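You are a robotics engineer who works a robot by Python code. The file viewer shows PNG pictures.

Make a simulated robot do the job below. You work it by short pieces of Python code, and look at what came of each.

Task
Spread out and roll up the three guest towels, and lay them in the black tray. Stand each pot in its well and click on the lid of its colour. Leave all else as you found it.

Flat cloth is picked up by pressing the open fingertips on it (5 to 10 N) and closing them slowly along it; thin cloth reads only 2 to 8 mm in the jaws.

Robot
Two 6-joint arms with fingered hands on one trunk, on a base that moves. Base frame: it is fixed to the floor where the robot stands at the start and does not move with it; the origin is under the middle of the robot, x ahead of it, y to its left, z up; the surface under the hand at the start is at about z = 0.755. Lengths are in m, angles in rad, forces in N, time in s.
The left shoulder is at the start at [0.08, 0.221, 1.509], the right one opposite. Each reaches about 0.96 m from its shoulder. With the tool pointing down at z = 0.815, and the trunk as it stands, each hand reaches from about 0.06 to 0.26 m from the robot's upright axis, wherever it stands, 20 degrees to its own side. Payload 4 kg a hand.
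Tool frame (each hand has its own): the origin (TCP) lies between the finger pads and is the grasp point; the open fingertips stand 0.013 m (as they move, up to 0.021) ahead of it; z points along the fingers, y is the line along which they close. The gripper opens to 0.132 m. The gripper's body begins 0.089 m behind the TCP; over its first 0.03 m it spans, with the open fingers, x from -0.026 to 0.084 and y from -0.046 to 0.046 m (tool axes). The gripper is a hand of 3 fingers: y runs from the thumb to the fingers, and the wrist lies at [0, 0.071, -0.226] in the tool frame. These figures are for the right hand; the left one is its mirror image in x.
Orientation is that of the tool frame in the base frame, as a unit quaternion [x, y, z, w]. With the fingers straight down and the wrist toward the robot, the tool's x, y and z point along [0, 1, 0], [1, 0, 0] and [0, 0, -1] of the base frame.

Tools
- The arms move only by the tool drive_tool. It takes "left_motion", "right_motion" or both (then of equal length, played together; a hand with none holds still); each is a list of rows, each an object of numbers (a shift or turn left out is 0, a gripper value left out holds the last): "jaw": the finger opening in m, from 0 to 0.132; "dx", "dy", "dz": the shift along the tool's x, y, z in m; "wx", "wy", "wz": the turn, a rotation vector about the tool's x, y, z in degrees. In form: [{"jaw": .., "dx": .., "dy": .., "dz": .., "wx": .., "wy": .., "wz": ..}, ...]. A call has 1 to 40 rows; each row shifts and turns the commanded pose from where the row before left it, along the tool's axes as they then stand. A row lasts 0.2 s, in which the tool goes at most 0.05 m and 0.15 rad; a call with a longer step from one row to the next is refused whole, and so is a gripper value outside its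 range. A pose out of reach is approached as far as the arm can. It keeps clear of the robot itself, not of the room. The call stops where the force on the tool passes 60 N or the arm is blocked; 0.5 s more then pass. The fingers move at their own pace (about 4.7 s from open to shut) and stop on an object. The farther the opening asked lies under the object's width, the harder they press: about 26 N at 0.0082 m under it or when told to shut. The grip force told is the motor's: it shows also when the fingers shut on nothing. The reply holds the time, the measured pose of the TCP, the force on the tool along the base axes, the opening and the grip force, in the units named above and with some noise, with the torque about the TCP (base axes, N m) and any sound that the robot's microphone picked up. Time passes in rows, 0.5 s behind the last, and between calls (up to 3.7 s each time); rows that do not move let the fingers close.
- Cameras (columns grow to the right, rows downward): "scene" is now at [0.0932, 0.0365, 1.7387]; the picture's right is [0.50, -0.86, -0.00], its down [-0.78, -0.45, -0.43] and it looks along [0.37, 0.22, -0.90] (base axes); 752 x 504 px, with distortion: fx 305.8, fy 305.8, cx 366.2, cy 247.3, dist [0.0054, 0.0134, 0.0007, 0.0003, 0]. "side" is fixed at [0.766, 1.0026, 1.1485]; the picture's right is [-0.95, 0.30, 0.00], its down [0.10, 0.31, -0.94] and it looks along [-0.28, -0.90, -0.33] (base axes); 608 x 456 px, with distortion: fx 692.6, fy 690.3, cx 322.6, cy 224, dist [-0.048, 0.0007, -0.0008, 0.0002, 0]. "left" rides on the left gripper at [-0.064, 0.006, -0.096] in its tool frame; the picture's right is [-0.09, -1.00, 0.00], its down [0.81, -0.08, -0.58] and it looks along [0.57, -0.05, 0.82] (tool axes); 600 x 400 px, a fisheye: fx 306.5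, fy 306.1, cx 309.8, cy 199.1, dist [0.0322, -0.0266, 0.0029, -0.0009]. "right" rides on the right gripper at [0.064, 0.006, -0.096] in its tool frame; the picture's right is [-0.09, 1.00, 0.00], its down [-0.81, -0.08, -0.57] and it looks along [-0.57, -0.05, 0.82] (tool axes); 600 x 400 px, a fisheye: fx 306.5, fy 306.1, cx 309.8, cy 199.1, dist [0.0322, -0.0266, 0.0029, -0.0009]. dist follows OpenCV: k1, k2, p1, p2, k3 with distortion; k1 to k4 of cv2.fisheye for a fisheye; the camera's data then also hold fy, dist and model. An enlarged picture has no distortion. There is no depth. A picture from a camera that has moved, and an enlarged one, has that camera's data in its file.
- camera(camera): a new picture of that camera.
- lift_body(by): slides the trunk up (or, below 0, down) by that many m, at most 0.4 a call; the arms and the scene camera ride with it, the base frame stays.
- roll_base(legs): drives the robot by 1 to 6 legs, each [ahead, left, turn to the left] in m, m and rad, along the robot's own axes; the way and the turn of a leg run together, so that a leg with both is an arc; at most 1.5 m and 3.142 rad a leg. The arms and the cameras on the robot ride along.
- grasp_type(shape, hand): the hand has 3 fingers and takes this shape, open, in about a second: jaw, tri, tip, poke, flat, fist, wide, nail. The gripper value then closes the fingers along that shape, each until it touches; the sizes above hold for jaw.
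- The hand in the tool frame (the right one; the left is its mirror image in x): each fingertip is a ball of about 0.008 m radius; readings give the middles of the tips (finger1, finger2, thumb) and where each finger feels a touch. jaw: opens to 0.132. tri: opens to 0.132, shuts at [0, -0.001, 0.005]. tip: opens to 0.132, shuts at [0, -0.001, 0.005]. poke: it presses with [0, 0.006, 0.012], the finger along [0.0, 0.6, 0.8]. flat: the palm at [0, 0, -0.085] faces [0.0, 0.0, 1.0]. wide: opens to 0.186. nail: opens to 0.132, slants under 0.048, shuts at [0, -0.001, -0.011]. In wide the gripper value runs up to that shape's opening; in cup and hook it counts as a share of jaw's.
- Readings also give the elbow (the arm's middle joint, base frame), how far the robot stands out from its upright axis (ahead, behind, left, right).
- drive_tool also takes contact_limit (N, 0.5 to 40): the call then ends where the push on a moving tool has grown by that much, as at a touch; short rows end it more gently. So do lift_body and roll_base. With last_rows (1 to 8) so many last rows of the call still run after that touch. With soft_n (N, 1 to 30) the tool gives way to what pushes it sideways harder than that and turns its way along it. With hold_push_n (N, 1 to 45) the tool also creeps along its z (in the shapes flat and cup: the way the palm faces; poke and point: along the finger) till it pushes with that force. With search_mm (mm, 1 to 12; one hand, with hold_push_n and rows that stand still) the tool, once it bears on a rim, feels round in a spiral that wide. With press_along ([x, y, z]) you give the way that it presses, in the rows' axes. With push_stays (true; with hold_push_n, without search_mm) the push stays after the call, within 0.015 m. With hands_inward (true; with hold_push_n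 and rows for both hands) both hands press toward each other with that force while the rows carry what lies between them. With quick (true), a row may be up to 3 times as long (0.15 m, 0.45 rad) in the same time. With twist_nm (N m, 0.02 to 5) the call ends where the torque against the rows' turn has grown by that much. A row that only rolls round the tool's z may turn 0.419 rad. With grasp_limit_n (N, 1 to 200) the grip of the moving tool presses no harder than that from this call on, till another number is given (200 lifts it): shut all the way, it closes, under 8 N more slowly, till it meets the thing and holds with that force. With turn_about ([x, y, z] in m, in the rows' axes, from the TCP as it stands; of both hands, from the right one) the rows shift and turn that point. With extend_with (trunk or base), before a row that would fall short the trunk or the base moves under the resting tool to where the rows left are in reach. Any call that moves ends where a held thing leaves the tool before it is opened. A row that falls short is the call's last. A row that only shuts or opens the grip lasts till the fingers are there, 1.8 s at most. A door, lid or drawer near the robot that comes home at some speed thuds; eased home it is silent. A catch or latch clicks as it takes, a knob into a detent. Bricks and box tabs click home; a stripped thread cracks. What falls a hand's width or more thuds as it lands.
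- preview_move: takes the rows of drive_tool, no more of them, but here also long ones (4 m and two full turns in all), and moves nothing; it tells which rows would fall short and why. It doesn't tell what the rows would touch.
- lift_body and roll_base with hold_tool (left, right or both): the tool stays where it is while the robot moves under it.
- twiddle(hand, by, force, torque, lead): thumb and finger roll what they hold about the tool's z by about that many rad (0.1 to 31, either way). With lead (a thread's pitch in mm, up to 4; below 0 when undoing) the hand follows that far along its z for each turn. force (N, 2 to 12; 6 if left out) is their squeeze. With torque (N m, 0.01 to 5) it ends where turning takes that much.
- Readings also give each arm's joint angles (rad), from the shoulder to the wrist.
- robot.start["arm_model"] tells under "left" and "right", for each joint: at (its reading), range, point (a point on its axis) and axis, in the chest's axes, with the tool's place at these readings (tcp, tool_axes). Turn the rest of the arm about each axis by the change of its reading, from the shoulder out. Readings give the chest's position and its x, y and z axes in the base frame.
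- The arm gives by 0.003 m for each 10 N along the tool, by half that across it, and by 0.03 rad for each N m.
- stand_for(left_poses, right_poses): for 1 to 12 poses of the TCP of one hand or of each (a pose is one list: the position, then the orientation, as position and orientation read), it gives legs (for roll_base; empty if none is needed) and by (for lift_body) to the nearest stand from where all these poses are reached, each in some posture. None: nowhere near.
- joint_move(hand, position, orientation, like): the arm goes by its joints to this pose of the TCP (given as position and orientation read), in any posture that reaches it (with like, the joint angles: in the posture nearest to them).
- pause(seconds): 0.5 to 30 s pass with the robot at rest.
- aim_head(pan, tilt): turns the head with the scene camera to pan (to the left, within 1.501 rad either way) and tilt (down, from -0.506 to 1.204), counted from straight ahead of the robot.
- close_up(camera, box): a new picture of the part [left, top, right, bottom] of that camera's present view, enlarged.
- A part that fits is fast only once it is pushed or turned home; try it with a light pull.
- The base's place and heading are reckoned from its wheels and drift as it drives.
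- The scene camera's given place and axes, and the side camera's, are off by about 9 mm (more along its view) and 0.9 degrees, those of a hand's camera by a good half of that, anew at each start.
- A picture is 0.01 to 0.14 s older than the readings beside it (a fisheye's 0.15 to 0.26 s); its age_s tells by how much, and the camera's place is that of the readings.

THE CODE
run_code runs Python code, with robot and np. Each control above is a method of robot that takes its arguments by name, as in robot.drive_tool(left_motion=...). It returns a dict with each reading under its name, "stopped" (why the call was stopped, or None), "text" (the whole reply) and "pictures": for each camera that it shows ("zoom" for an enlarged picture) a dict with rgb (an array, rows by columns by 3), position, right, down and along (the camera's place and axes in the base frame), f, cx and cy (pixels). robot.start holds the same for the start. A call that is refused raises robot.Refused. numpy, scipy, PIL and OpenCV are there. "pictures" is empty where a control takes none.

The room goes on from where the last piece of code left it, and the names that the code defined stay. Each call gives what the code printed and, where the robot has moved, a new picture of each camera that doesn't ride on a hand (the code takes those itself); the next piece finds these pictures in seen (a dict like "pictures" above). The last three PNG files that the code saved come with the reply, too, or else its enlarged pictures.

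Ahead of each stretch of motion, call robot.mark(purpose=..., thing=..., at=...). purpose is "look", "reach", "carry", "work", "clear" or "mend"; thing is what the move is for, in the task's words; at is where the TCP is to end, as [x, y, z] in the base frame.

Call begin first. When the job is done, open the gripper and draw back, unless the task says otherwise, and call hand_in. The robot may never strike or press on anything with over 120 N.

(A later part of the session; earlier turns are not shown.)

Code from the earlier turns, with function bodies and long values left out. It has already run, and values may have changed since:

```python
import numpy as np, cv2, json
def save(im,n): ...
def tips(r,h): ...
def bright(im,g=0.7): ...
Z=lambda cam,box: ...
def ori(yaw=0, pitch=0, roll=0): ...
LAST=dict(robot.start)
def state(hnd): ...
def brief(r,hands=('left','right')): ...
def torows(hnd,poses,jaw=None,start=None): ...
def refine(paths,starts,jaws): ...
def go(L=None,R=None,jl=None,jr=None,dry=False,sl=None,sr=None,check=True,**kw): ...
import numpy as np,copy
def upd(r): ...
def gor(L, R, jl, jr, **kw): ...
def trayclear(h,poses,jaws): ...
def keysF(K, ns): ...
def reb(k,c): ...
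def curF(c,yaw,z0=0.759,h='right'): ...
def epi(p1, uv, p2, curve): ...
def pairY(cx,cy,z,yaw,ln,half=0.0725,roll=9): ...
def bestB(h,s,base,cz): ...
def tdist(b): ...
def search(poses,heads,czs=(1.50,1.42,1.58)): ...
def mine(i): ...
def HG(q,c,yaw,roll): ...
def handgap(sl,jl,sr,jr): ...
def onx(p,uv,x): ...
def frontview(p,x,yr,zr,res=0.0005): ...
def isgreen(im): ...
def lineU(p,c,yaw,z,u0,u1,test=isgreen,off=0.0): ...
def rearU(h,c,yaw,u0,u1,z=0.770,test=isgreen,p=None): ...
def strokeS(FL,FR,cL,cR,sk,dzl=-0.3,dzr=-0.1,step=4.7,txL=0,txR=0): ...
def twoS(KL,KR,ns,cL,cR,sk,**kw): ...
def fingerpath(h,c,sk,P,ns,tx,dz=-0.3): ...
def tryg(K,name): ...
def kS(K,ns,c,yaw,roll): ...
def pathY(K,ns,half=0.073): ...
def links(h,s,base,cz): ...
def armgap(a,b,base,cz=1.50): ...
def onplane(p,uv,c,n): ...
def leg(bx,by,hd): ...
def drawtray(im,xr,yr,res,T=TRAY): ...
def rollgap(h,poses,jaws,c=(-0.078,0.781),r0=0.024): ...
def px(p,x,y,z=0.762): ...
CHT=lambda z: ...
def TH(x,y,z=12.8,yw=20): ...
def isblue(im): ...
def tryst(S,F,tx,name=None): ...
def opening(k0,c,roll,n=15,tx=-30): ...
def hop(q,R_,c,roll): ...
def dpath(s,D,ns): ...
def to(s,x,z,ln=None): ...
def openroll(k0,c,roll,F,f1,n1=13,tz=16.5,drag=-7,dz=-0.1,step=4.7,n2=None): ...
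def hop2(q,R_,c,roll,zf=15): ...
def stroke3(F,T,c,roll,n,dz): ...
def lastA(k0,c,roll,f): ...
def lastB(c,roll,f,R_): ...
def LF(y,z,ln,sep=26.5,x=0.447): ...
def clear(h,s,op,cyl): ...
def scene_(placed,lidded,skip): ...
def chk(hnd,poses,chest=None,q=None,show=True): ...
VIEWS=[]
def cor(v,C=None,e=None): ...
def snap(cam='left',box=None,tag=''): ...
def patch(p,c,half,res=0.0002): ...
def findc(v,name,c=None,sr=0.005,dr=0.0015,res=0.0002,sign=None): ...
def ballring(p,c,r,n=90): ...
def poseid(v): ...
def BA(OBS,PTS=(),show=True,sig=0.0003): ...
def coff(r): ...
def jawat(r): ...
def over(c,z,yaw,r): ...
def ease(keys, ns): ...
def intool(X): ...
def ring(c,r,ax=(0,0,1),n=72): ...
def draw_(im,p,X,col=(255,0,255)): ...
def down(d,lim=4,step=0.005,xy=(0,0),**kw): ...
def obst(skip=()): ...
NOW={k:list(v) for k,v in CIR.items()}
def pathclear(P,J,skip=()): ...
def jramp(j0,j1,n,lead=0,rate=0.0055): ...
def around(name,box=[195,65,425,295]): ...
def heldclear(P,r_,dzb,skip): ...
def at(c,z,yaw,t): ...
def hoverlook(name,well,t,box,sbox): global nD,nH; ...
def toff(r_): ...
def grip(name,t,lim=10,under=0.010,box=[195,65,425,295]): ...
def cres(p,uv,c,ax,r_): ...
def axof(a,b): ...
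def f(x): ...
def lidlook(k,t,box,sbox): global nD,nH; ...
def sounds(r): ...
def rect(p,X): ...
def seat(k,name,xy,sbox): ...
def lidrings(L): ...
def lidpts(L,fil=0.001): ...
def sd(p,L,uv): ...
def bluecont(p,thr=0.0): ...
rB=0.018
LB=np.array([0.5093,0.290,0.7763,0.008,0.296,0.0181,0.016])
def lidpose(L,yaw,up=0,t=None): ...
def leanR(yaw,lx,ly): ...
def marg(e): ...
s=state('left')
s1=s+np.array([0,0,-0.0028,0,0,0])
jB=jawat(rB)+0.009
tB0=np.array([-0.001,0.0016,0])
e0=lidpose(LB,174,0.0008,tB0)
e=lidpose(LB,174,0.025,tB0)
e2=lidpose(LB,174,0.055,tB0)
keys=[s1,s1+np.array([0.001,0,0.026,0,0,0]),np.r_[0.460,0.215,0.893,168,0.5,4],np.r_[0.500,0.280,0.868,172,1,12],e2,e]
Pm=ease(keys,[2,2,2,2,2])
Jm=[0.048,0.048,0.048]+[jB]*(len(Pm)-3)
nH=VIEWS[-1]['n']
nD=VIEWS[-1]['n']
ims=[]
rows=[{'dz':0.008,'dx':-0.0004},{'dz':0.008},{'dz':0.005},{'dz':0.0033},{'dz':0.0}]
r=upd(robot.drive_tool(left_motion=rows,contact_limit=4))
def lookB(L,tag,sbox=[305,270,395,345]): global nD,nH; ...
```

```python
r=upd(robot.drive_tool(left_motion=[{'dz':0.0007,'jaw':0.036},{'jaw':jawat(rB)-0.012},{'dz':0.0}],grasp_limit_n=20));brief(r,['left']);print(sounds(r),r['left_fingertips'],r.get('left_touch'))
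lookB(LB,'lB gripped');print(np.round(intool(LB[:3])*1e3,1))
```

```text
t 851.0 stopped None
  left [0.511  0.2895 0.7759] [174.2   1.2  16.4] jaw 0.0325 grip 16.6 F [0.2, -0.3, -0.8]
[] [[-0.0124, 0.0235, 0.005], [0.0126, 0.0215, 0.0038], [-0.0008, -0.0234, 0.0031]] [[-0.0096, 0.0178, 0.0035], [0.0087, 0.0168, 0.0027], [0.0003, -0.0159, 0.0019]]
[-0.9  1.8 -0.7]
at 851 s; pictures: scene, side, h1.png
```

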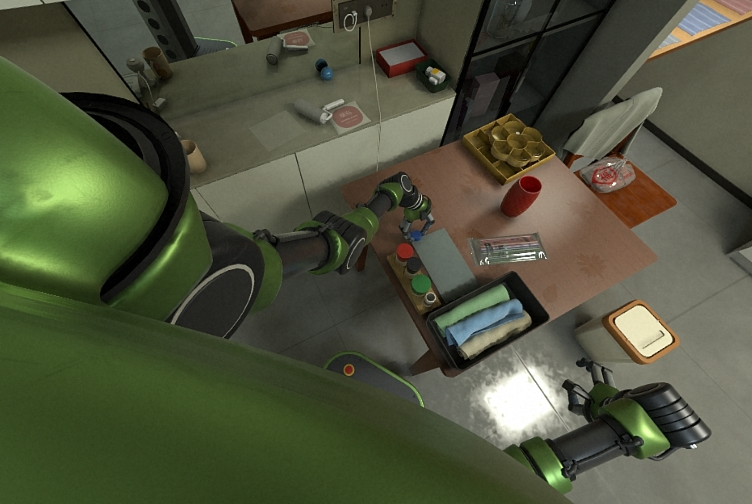

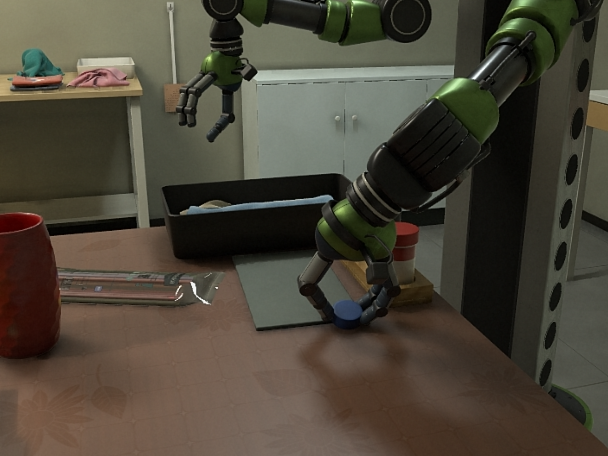

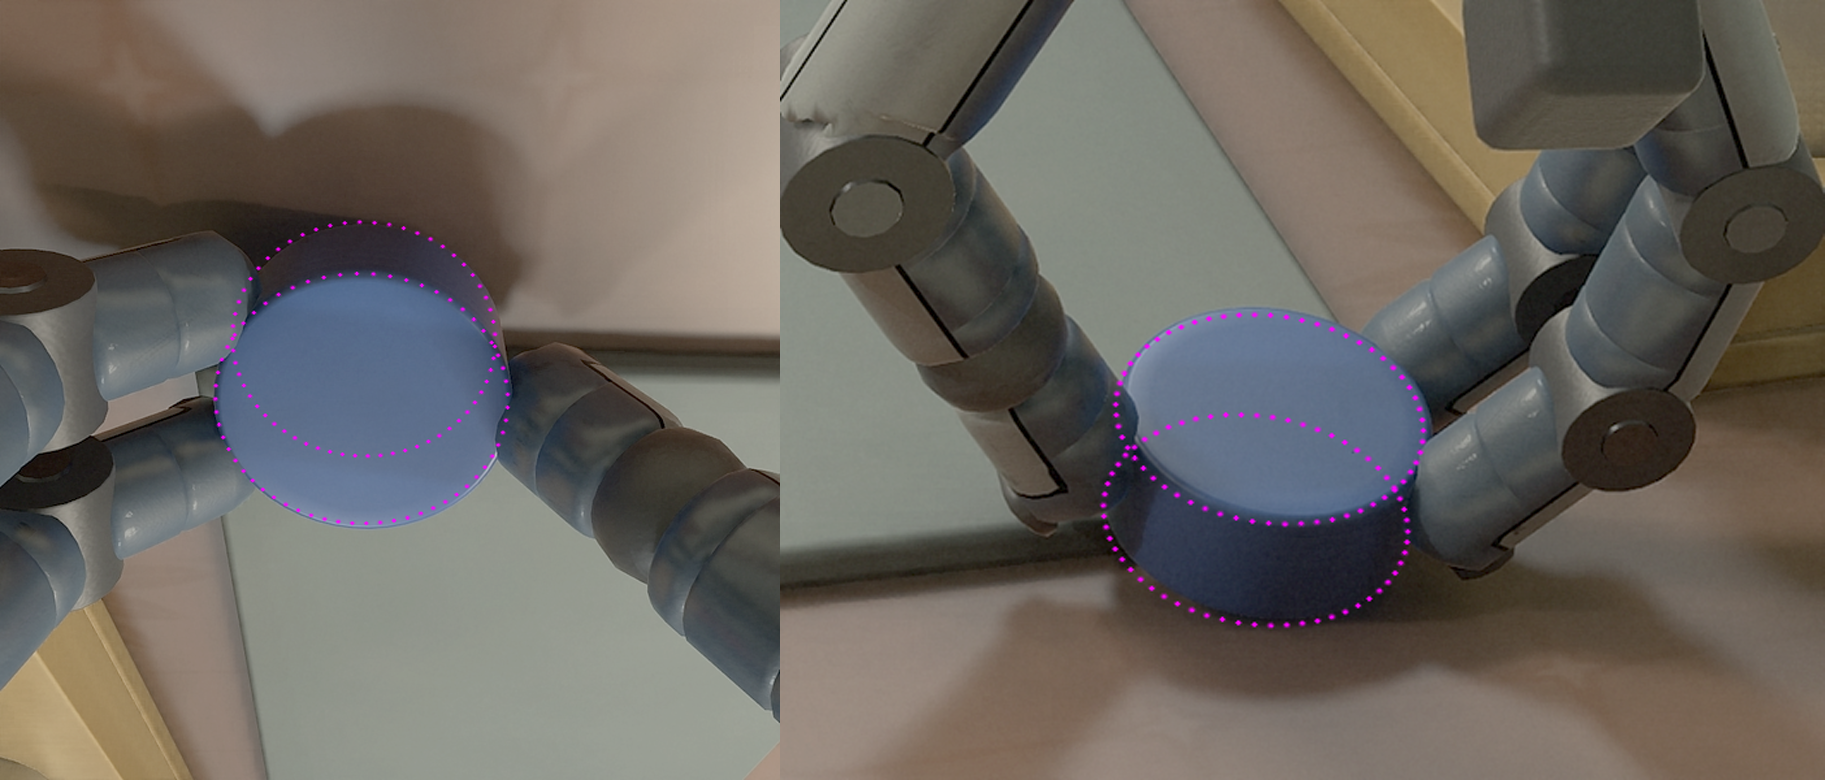

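```python
tB=np.array([-0.0008,0.0016,-0.001]);NOW['lB'][3]=0.018
s=state('left');P=NOW['pB'];e=at(P,P[2]+0.009+0.015,171.5,tB);print(e)
up=-ori(*s[3:])[:,2]
keys=[s,s+np.r_[up*0.028+[0,-0.004,0],0,0,0],np.r_[0.505,0.245,0.855,173,0.7,10],np.r_[0.485,0.150,0.885,172,0.2,3],np.r_[0.440,0.085,0.882,171.5,0,0],np.r_[e[0]+0.002,e[1]+0.001,e[2]+0.012,171.5,0,0],e]
Pm=ease(keys,[2,2,3,2,2,1])
cl=[clear('left',p,0.033,obst(('lB',))) for p in Pm];print(cl);hc=heldclear(Pm[1:],0.0195,0.017,('lB',));print(hc)
for dz in(0.01,0.02,0.0245):print(clear('left',e-np.array([0,0,dz,0,0,0]),0.0325,obst(('lB','pB'))))
go(Pm+[Pm[-1],e-np.array([0,0,0.03,0,0,0])],None,None,None,dry=True)
```

```text
[  0.4188   0.0695   0.8573 171.5      0.       0.    ]
[(26, 'rack'), (35, 'rack'), (32, 'lR'), (17, 'lR'), (22, 'lR'), (21, 'lK'), (20, 'lK'), (26, 'lK'), (34, 'pB'), (29, 'pB'), (22, 'pB'), (12, 'pB')]
(6, 'pB', 10)
(9, 'lG')
(3, 'lG')
(2, 'lG')
left margin,row,joint (0.07, 10, 5) max step 0.25 end q [-0.57 -0.12  1.68  0.15 -0.87  2.91]
14 rows; every row is in reach
left fingertips at the last pose, as now bent (base frame): [[0.398, 0.084, 0.823], [0.395, 0.06, 0.824], [0.441, 0.066, 0.825]]
at 851 s; pictures: scene, side
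```

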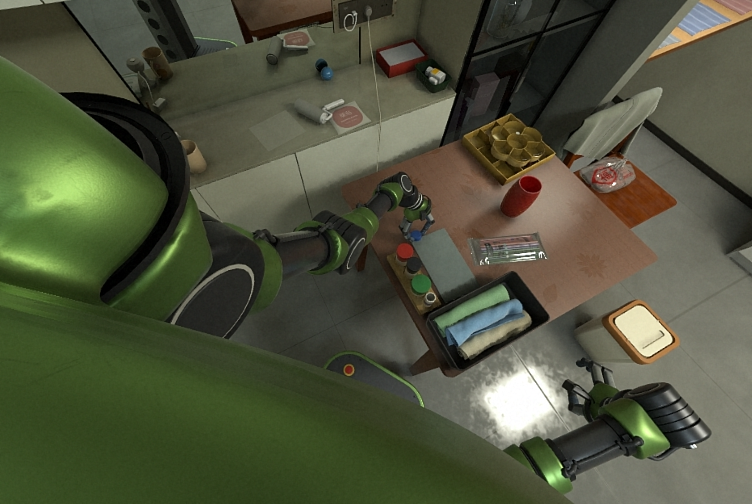

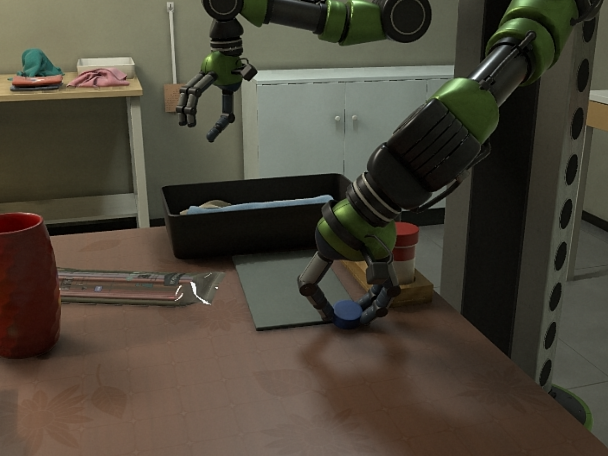

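```python
ref=snap('side',[335,180,385,225],'side pB ref');nRef=VIEWS[-1]['n']
robot.mark(purpose='carry',thing='blue lid',at=[float(e[0]),float(e[1]),float(e[2]-0.023)])
r=go(Pm+[Pm[-1]],None,None,None);print(sounds(r),r['left_fingertips'],r['left_torque'])
s=state('left');top=s[:3]+ori(*s[3:])@tB;LBh=np.r_[top,0,0,0.0181,0.0155]
snap('left',[195,65,425,295],'lB hover');nH=VIEWS[-1]['n'];snap('side',[335,180,385,225],'side lB hover');nD=VIEWS[-1]['n'];ims=[]
for n in(nH,nD):
    p=cor(VIEWS[n]);im=bright(p['rgb'],0.6).copy()
    for X in lidrings(LBh):draw_(im,p,X)
    for z in(0.8333,0.7822):draw_(im,p,ring([0.4173,0.0705,z],0.015,n=48),(0,255,255))
    ims.append(cv2.resize(im,None,fx=780/im.shape[0],fy=780/im.shape[0],interpolation=cv2.INTER_CUBIC))
save(np.hstack(ims),'h1.png')
save(cv2.resize(bright(cor(VIEWS[nD])['rgb'],0.5),None,fx=2,fy=2,interpolation=cv2.INTER_CUBIC),'e1.png')
```

```text
t 854.0 stopped None
  left [0.4185 0.0689 0.8575] [171.2  -0.1  -0.1] jaw 0.0316 grip 19.9 F [-0.2, 0.5, 0.2]
[] [[-0.0124, 0.0235, 0.005], [0.012, 0.0219, 0.0044], [0.0001, -0.022, 0.0023]] [-0.06, -0.02, -0.02]
at 854 s; pictures: scene, side, h1.png, e1.png
```

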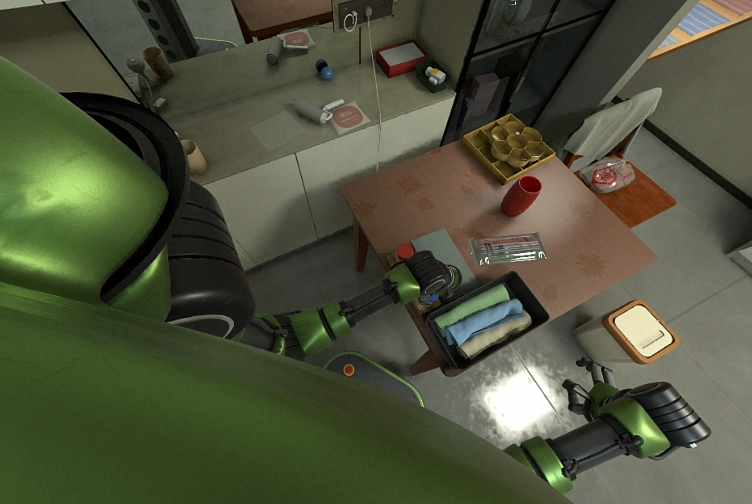

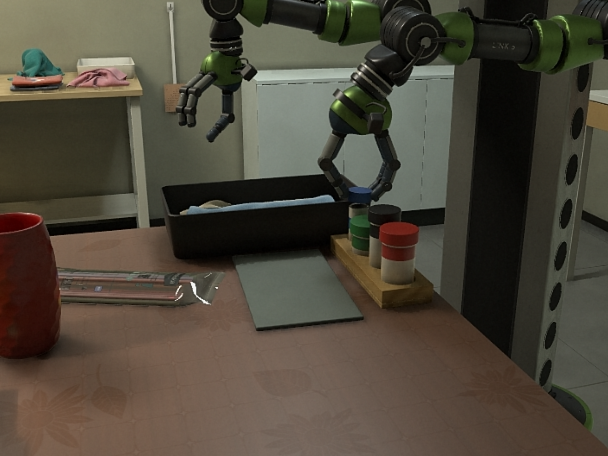

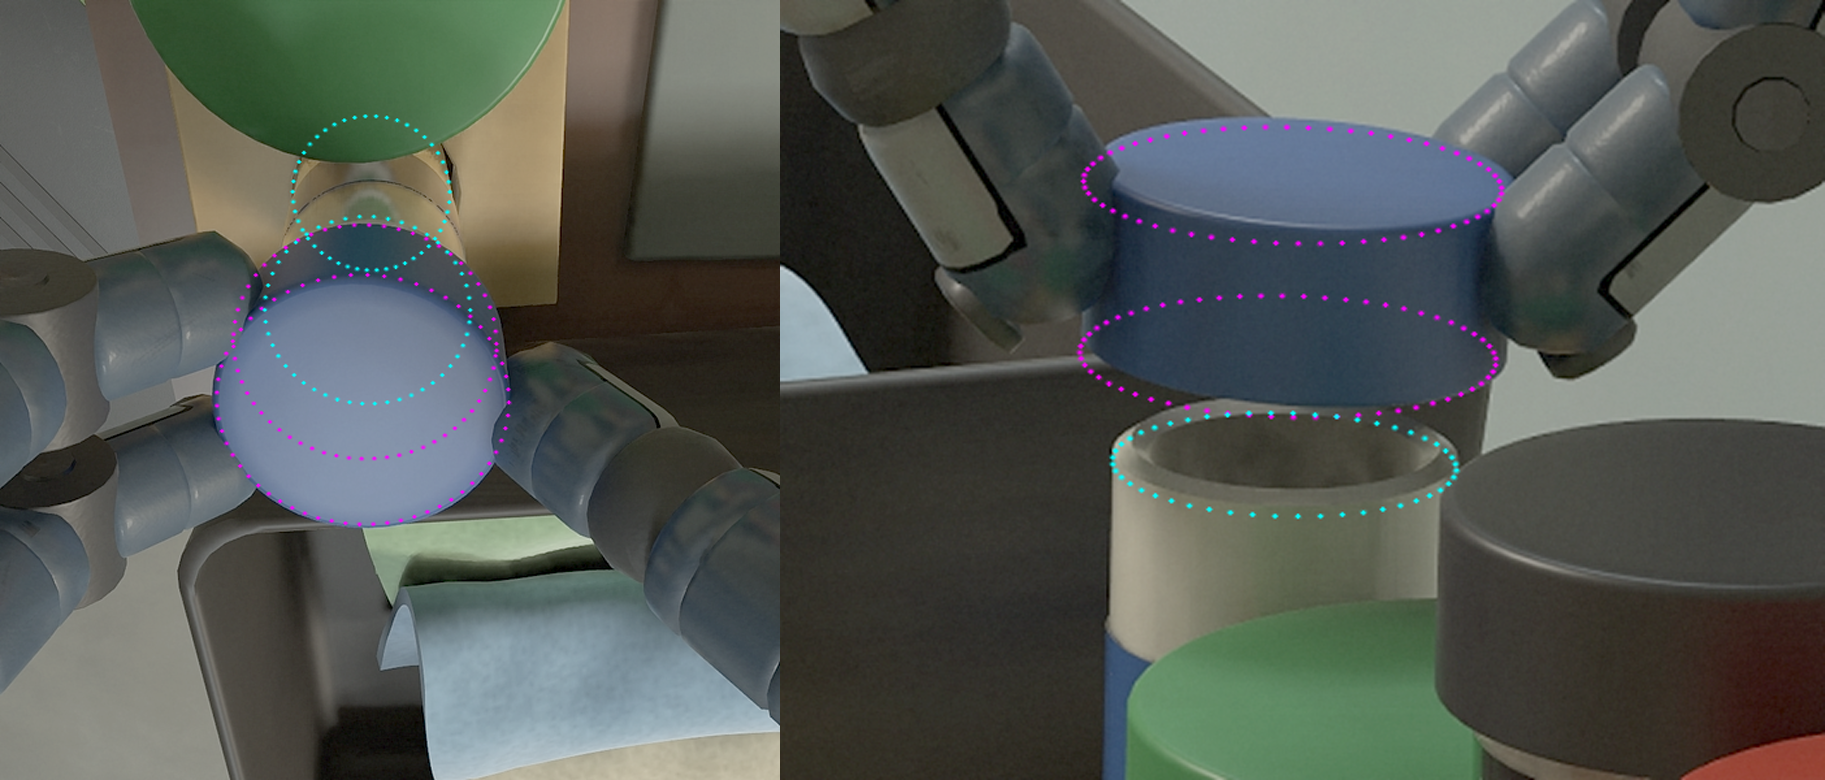

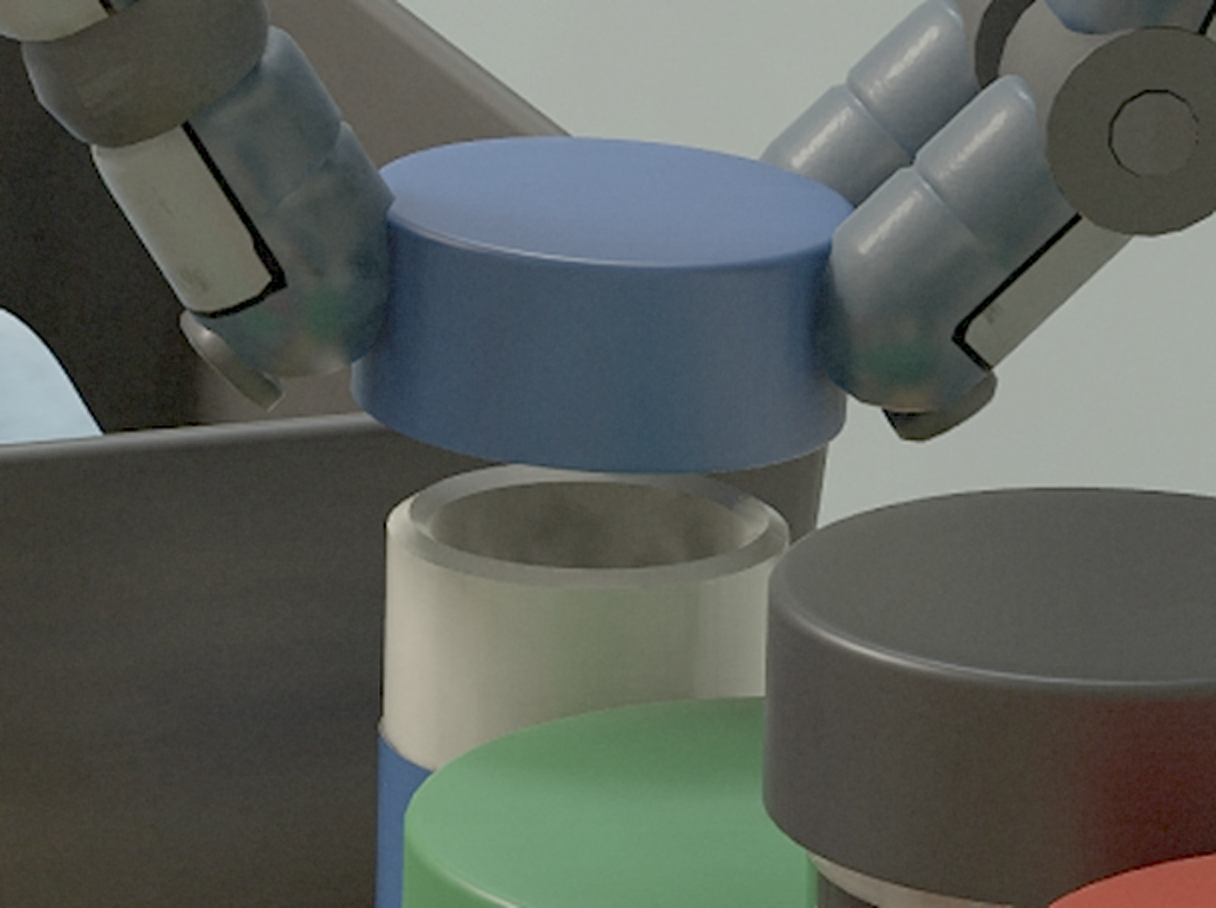

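```python
s=state('left');z0_=s[2];robot.mark(purpose='work',thing='blue lid',at=[float(s[0]),float(s[1]),float(z0_-0.024)])
r=down(0.032,lim=7,step=0.004,xy=(0.0002,0.0004));tr=(z0_-state('left')[2])*1e3;print('travel',round(tr,1),r['left_torque'],sounds(r),r.get('left_touch'))
if tr>18.5:
    zB1=state('left')[2];r=down(0.012,lim=32,step=0.002,grasp_limit_n=28);print('pressed',round((zB1-state('left')[2])*1e3,1),r['left_torque'],sounds(r))
print(LAST['left_fingertips'],LAST.get('left_touch'))
d1=snap('side',[330,185,390,240],'side B pressed');h=snap('left',[175,45,445,315],'B pressed hand');save(bright(d1['rgb'],0.55),'e1.png');save(bright(h['rgb'],0.6),'h1.png')
```

```text
t 856.2 stopped stopped in row 8 (left hand): the force on the tool changed by as much as was asked; the commanded pose now lies on the row's line, as far along as the tool got
  left [0.4197 0.0695 0.836 ] [171.2  -0.2   0. ] jaw 0.0322 grip 19.8 F [-0.1, -0.8, 2.0]
travel 21.5 [0.06, 0.13, -0.01] ["stopped in row 8 (left hand): the force on the tool changed by as much as was asked; the commanded pose now lies on the row's line, as far along as the tool got"] [[-0.0093, 0.0174, 0.0031], [0.0094, 0.0168, 0.0038], [-0.0001, -0.0168, 0.002]]
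t 857.7 stopped None
  left [0.42   0.069  0.8326] [171.2   0.1  -0.2] jaw 0.0325 grip 25.9 F [-2.1, -0.7, 20.1]
pressed 3.4 [0.05, 0.13, -0.02] ['heard: snap']
[[-0.0115, 0.0219, 0.0039], [0.0119, 0.0209, 0.0043], [0.0001, -0.022, 0.0023]] [[-0.0092, 0.0168, 0.0037], [0.0096, 0.0171, 0.004], [-0.0007, -0.0161, 0.0027]]
at 858 s; pictures: scene, side, e1.png, h1.png
```

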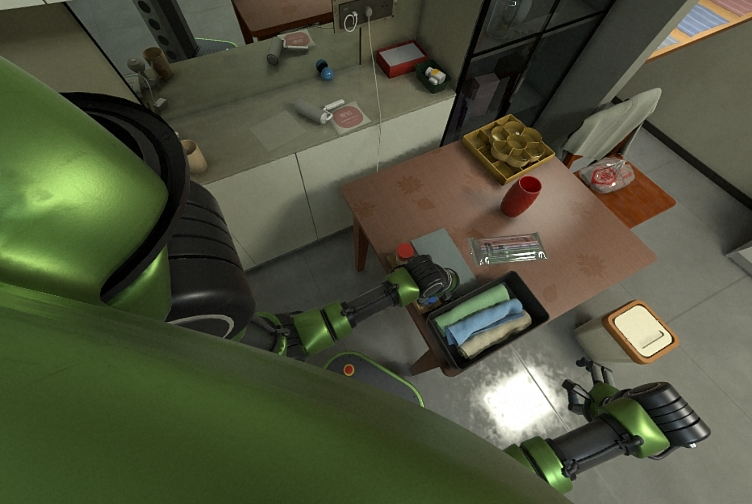

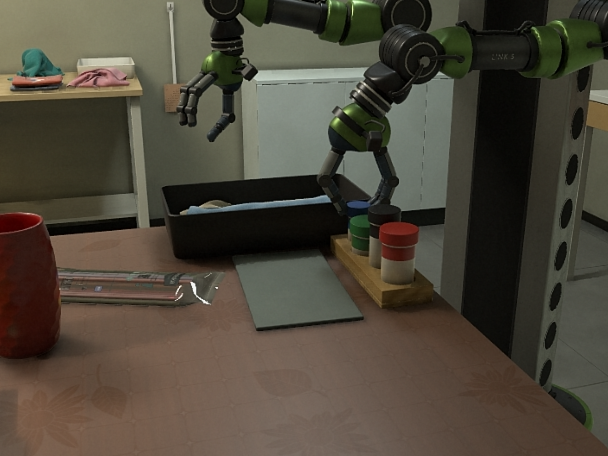

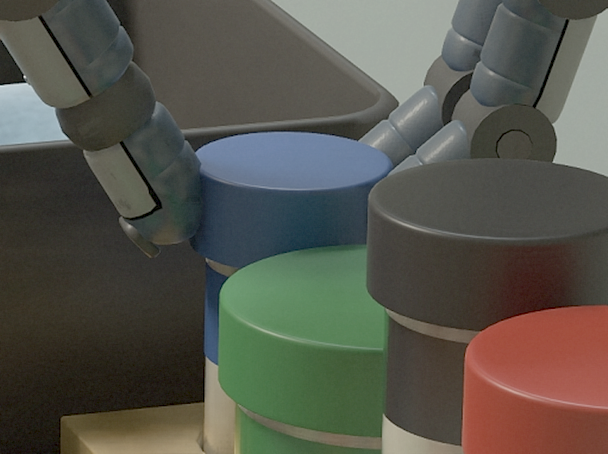

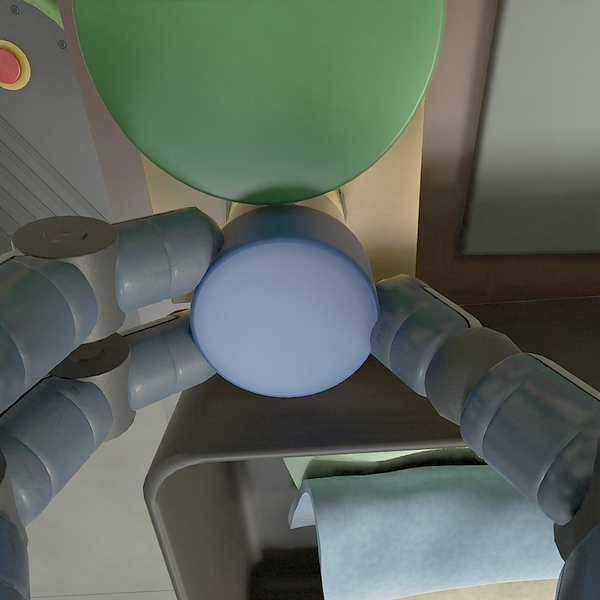

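```python
s=state('left');robot.mark(purpose='work',thing='blue lid',at=[float(s[0]),float(s[1]),float(zB1+0.0015)])
r=upd(robot.drive_tool(left_motion=[{'dz':-0.005},{'dz':-0.005},{'dz':-0.0045},{'dz':0.0}],grasp_limit_n=20));brief(r,['left']);print(sounds(r),'over touch',round((state('left')[2]-zB1)*1e3,1))
d2=snap('side',[330,185,390,240],'side B pull');save(np.hstack([bright(d1['rgb'],0.55),bright(d2['rgb'],0.55)]),'e1.png')
```

```text
t 858.9 stopped None
  left [0.4187 0.0697 0.8376] [171.2  -0.2   0. ] jaw 0.0319 grip 20.2 F [-0.6, -0.2, -0.7]
[] over touch 1.6
at 859 s; pictures: scene, side, e1.png
```

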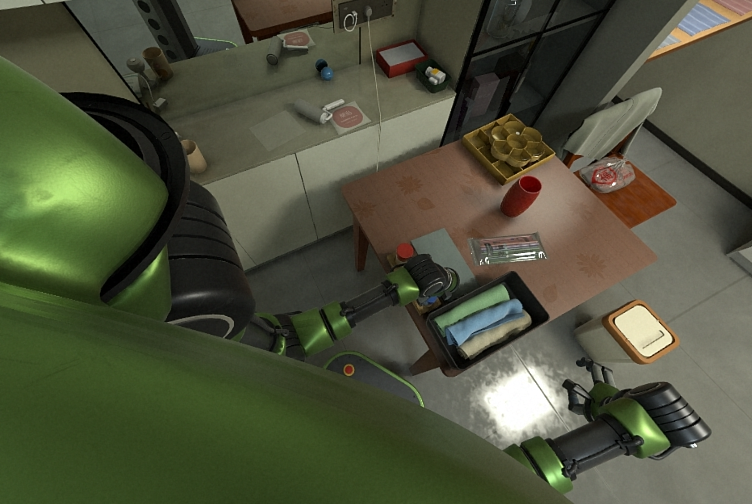

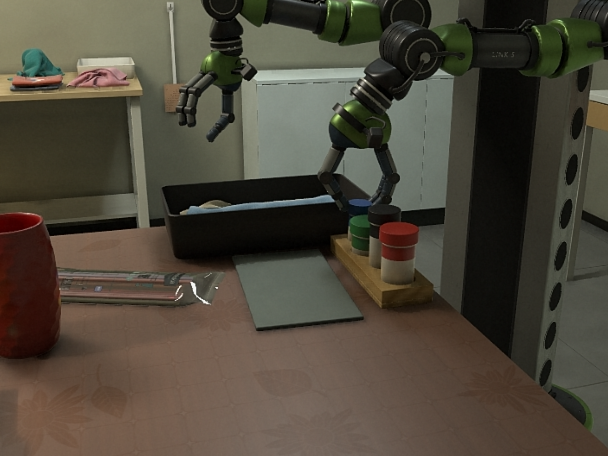

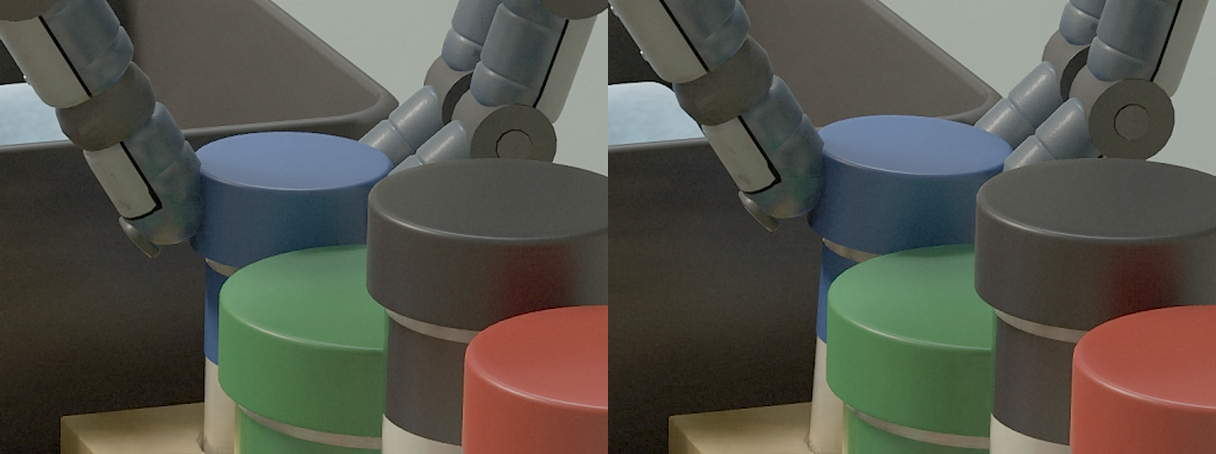

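```python
NOW['lB']=[0.4175,0.0705,0.8365,0.018]
s=state('left');s1=s+np.array([0,0,-0.0028,0,0,0])
keys=[s1,s1+np.array([0,-0.001,0.028,0,0,0]),np.r_[0.418,0.090,0.925,168,0,0],np.r_[0.405,0.20,0.995,158,0,0],np.r_[0.385,0.28,1.015,150,0,0]]
Pm=ease(keys,[2,2,3,3]);Jm=[0.041,0.043]+jramp(0.043,0.09,len(Pm)-2)
print([clear('left',p,j,obst()) for p,j in zip(Pm,Jm)])
t=robot.preview_move(left_motion=torows('left',*[x[0] for x in refine([Pm],[s],[Jm])],s))['text'];print(t);assert 'fall short' not in t
robot.mark(purpose='clear',thing='blue lid',at=[0.385,0.28,1.015])
r=upd(robot.drive_tool(left_motion=[{'dz':0.0028},{'jaw':0.041}]));brief(r,['left']);print(sounds(r))
assert r['left_grip_width']>0.038
r=gor(Pm,None,Jm,None);print(sounds(r))
a=Z('scene',[375,225,555,385]);save(bright(a['rgb'],0.6),'e1.png')
b=snap('side',[310,180,450,320],'final pots');save(bright(b['rgb'],0.55),'e2.png')
c=robot.camera(camera='left')['pictures']['left'];save(cv2.resize(bright(c['rgb'],0.6),None,fx=2,fy=2,interpolation=cv2.INTER_CUBIC),'h1.png')
```

```text
[(2, 'lB'), (15, 'lB'), (43, 'lB'), (68, 'lK'), (81, 'lK'), (104, 'lK'), (119, 'lK'), (131, 'lK'), (143, 'lK'), (149, 'lR')]
every row is in reach
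left fingertips at the last pose, as now bent (base frame): [[0.37, 0.301, 1.01], [0.359, 0.28, 1.01], [0.403, 0.268, 1.013]]
t 860.3 stopped None
  left [0.4185 0.0694 0.8351] [171.2  -0.1  -0.1] jaw 0.0406 grip 0.1 F [0.1, -0.4, 0.0]
[]
t 863.0 stopped None
  left [0.3839 0.2803 1.0146] [150.2   0.1   0.1] jaw 0.0849 grip 0.1 F [-0.5, -0.2, -0.2]
[]
at 863 s; pictures: scene, side, e1.png, e2.png, h1.png
```

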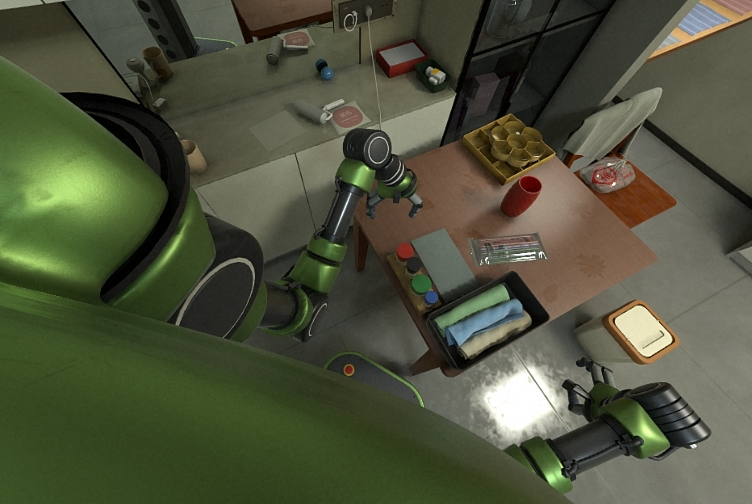

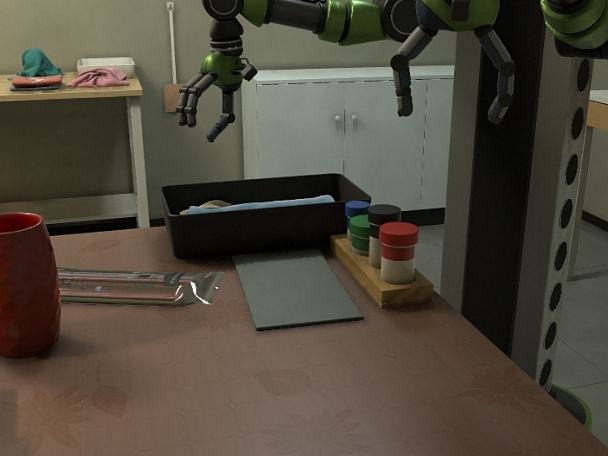

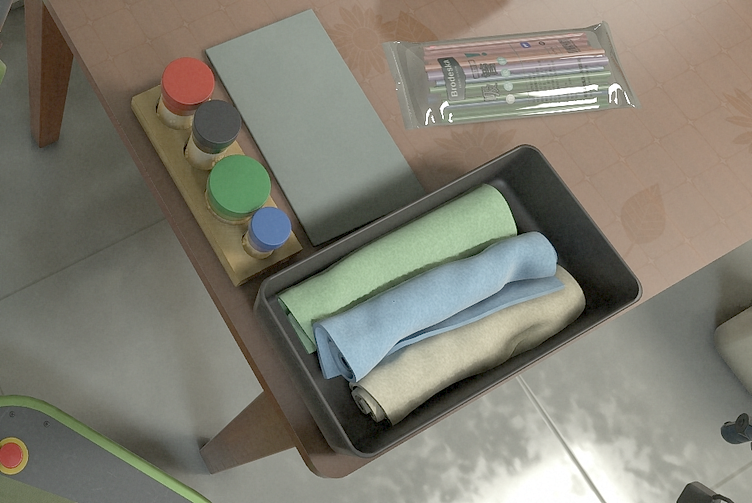

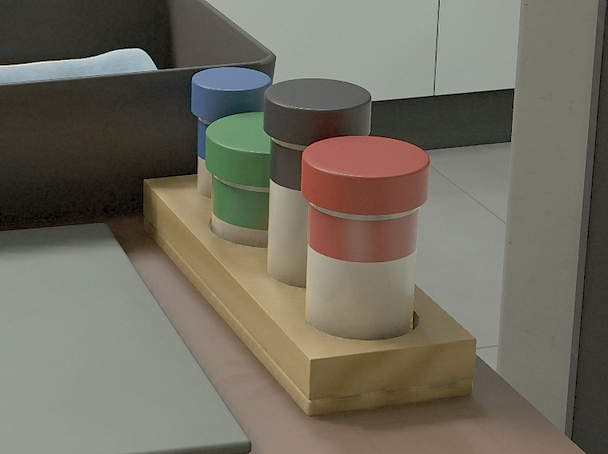

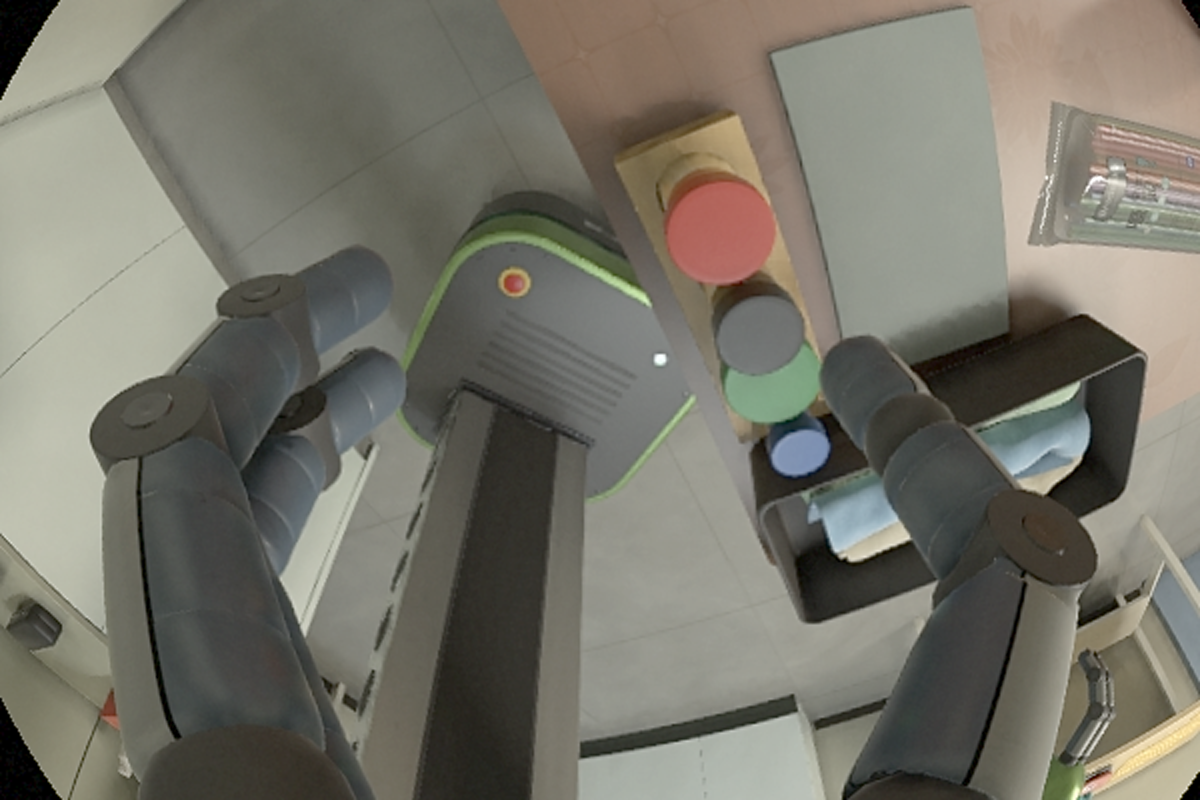

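```python
s0=robot.start['pictures']['side']['rgb'];s9=robot.camera(camera='side')['pictures']['side']['rgb']
save(np.hstack([bright(s0,0.7),bright(s9,0.7),bright((s0//2+s9//2),0.7)]),'e1.png')
a=Z('scene',[415,270,550,380]);save(cv2.resize(bright(a['rgb'],0.7),None,fx=1.8,fy=1.8,interpolation=cv2.INTER_CUBIC),'e2.png')
a=Z('scene',[378,236,452,322]);save(cv2.resize(bright(a['rgb'],0.6),None,fx=1.6,fy=1.6,interpolation=cv2.INTER_CUBIC),'h1.png')
```

```text
at 863 s; pictures: e1.png, e2.png, h1.png
```

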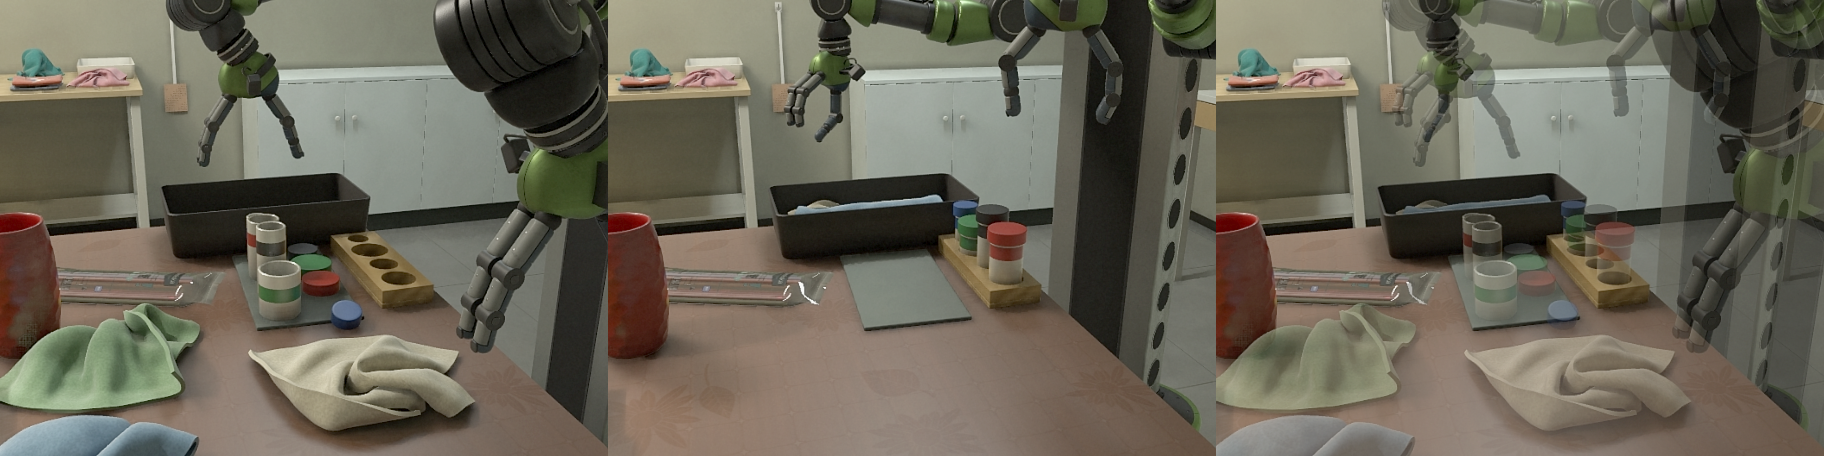

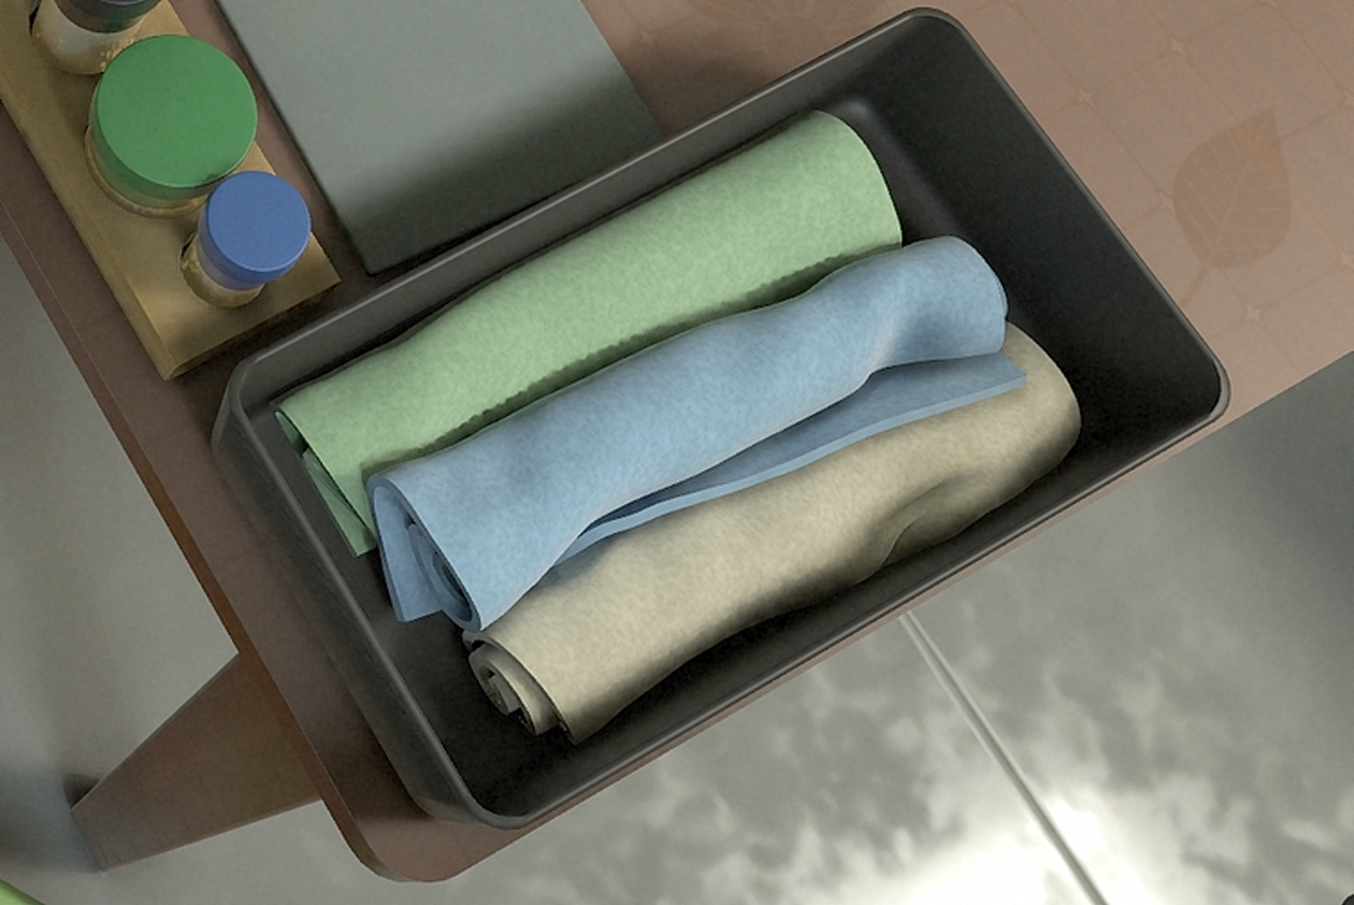

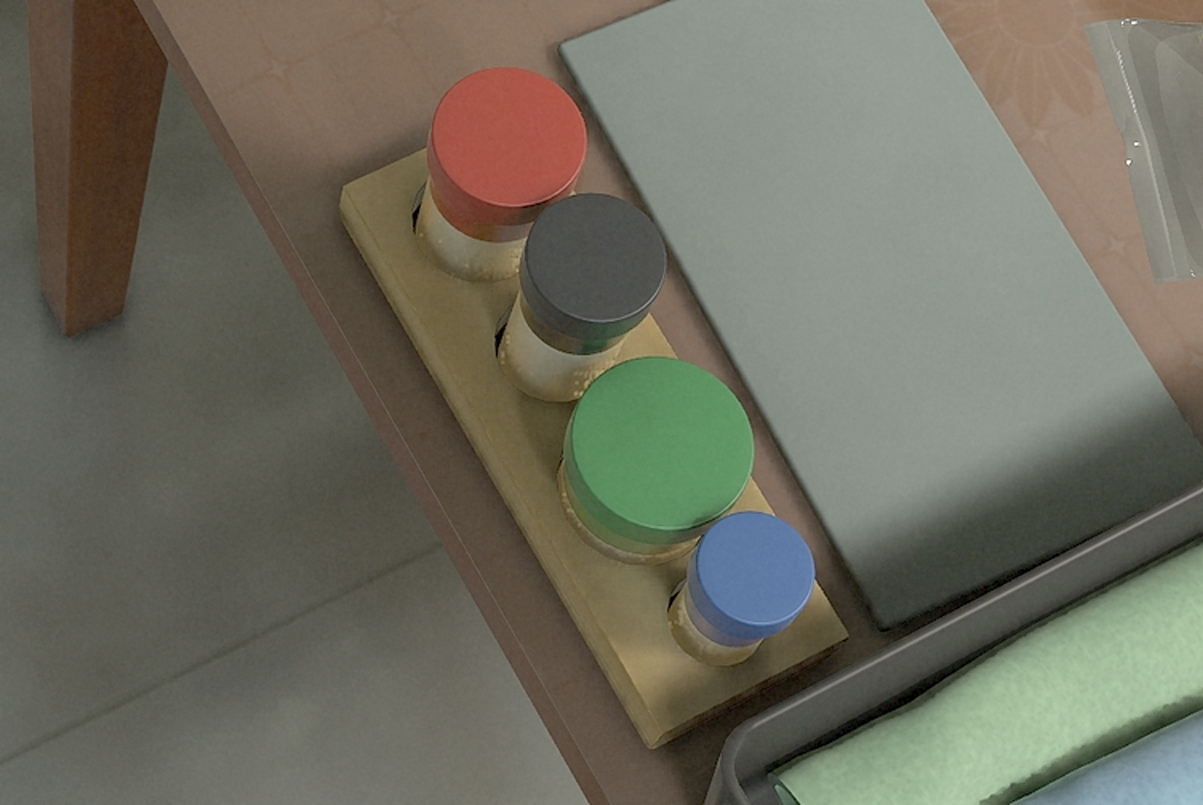

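Request:
hand_in()

```text
Handed in.
```

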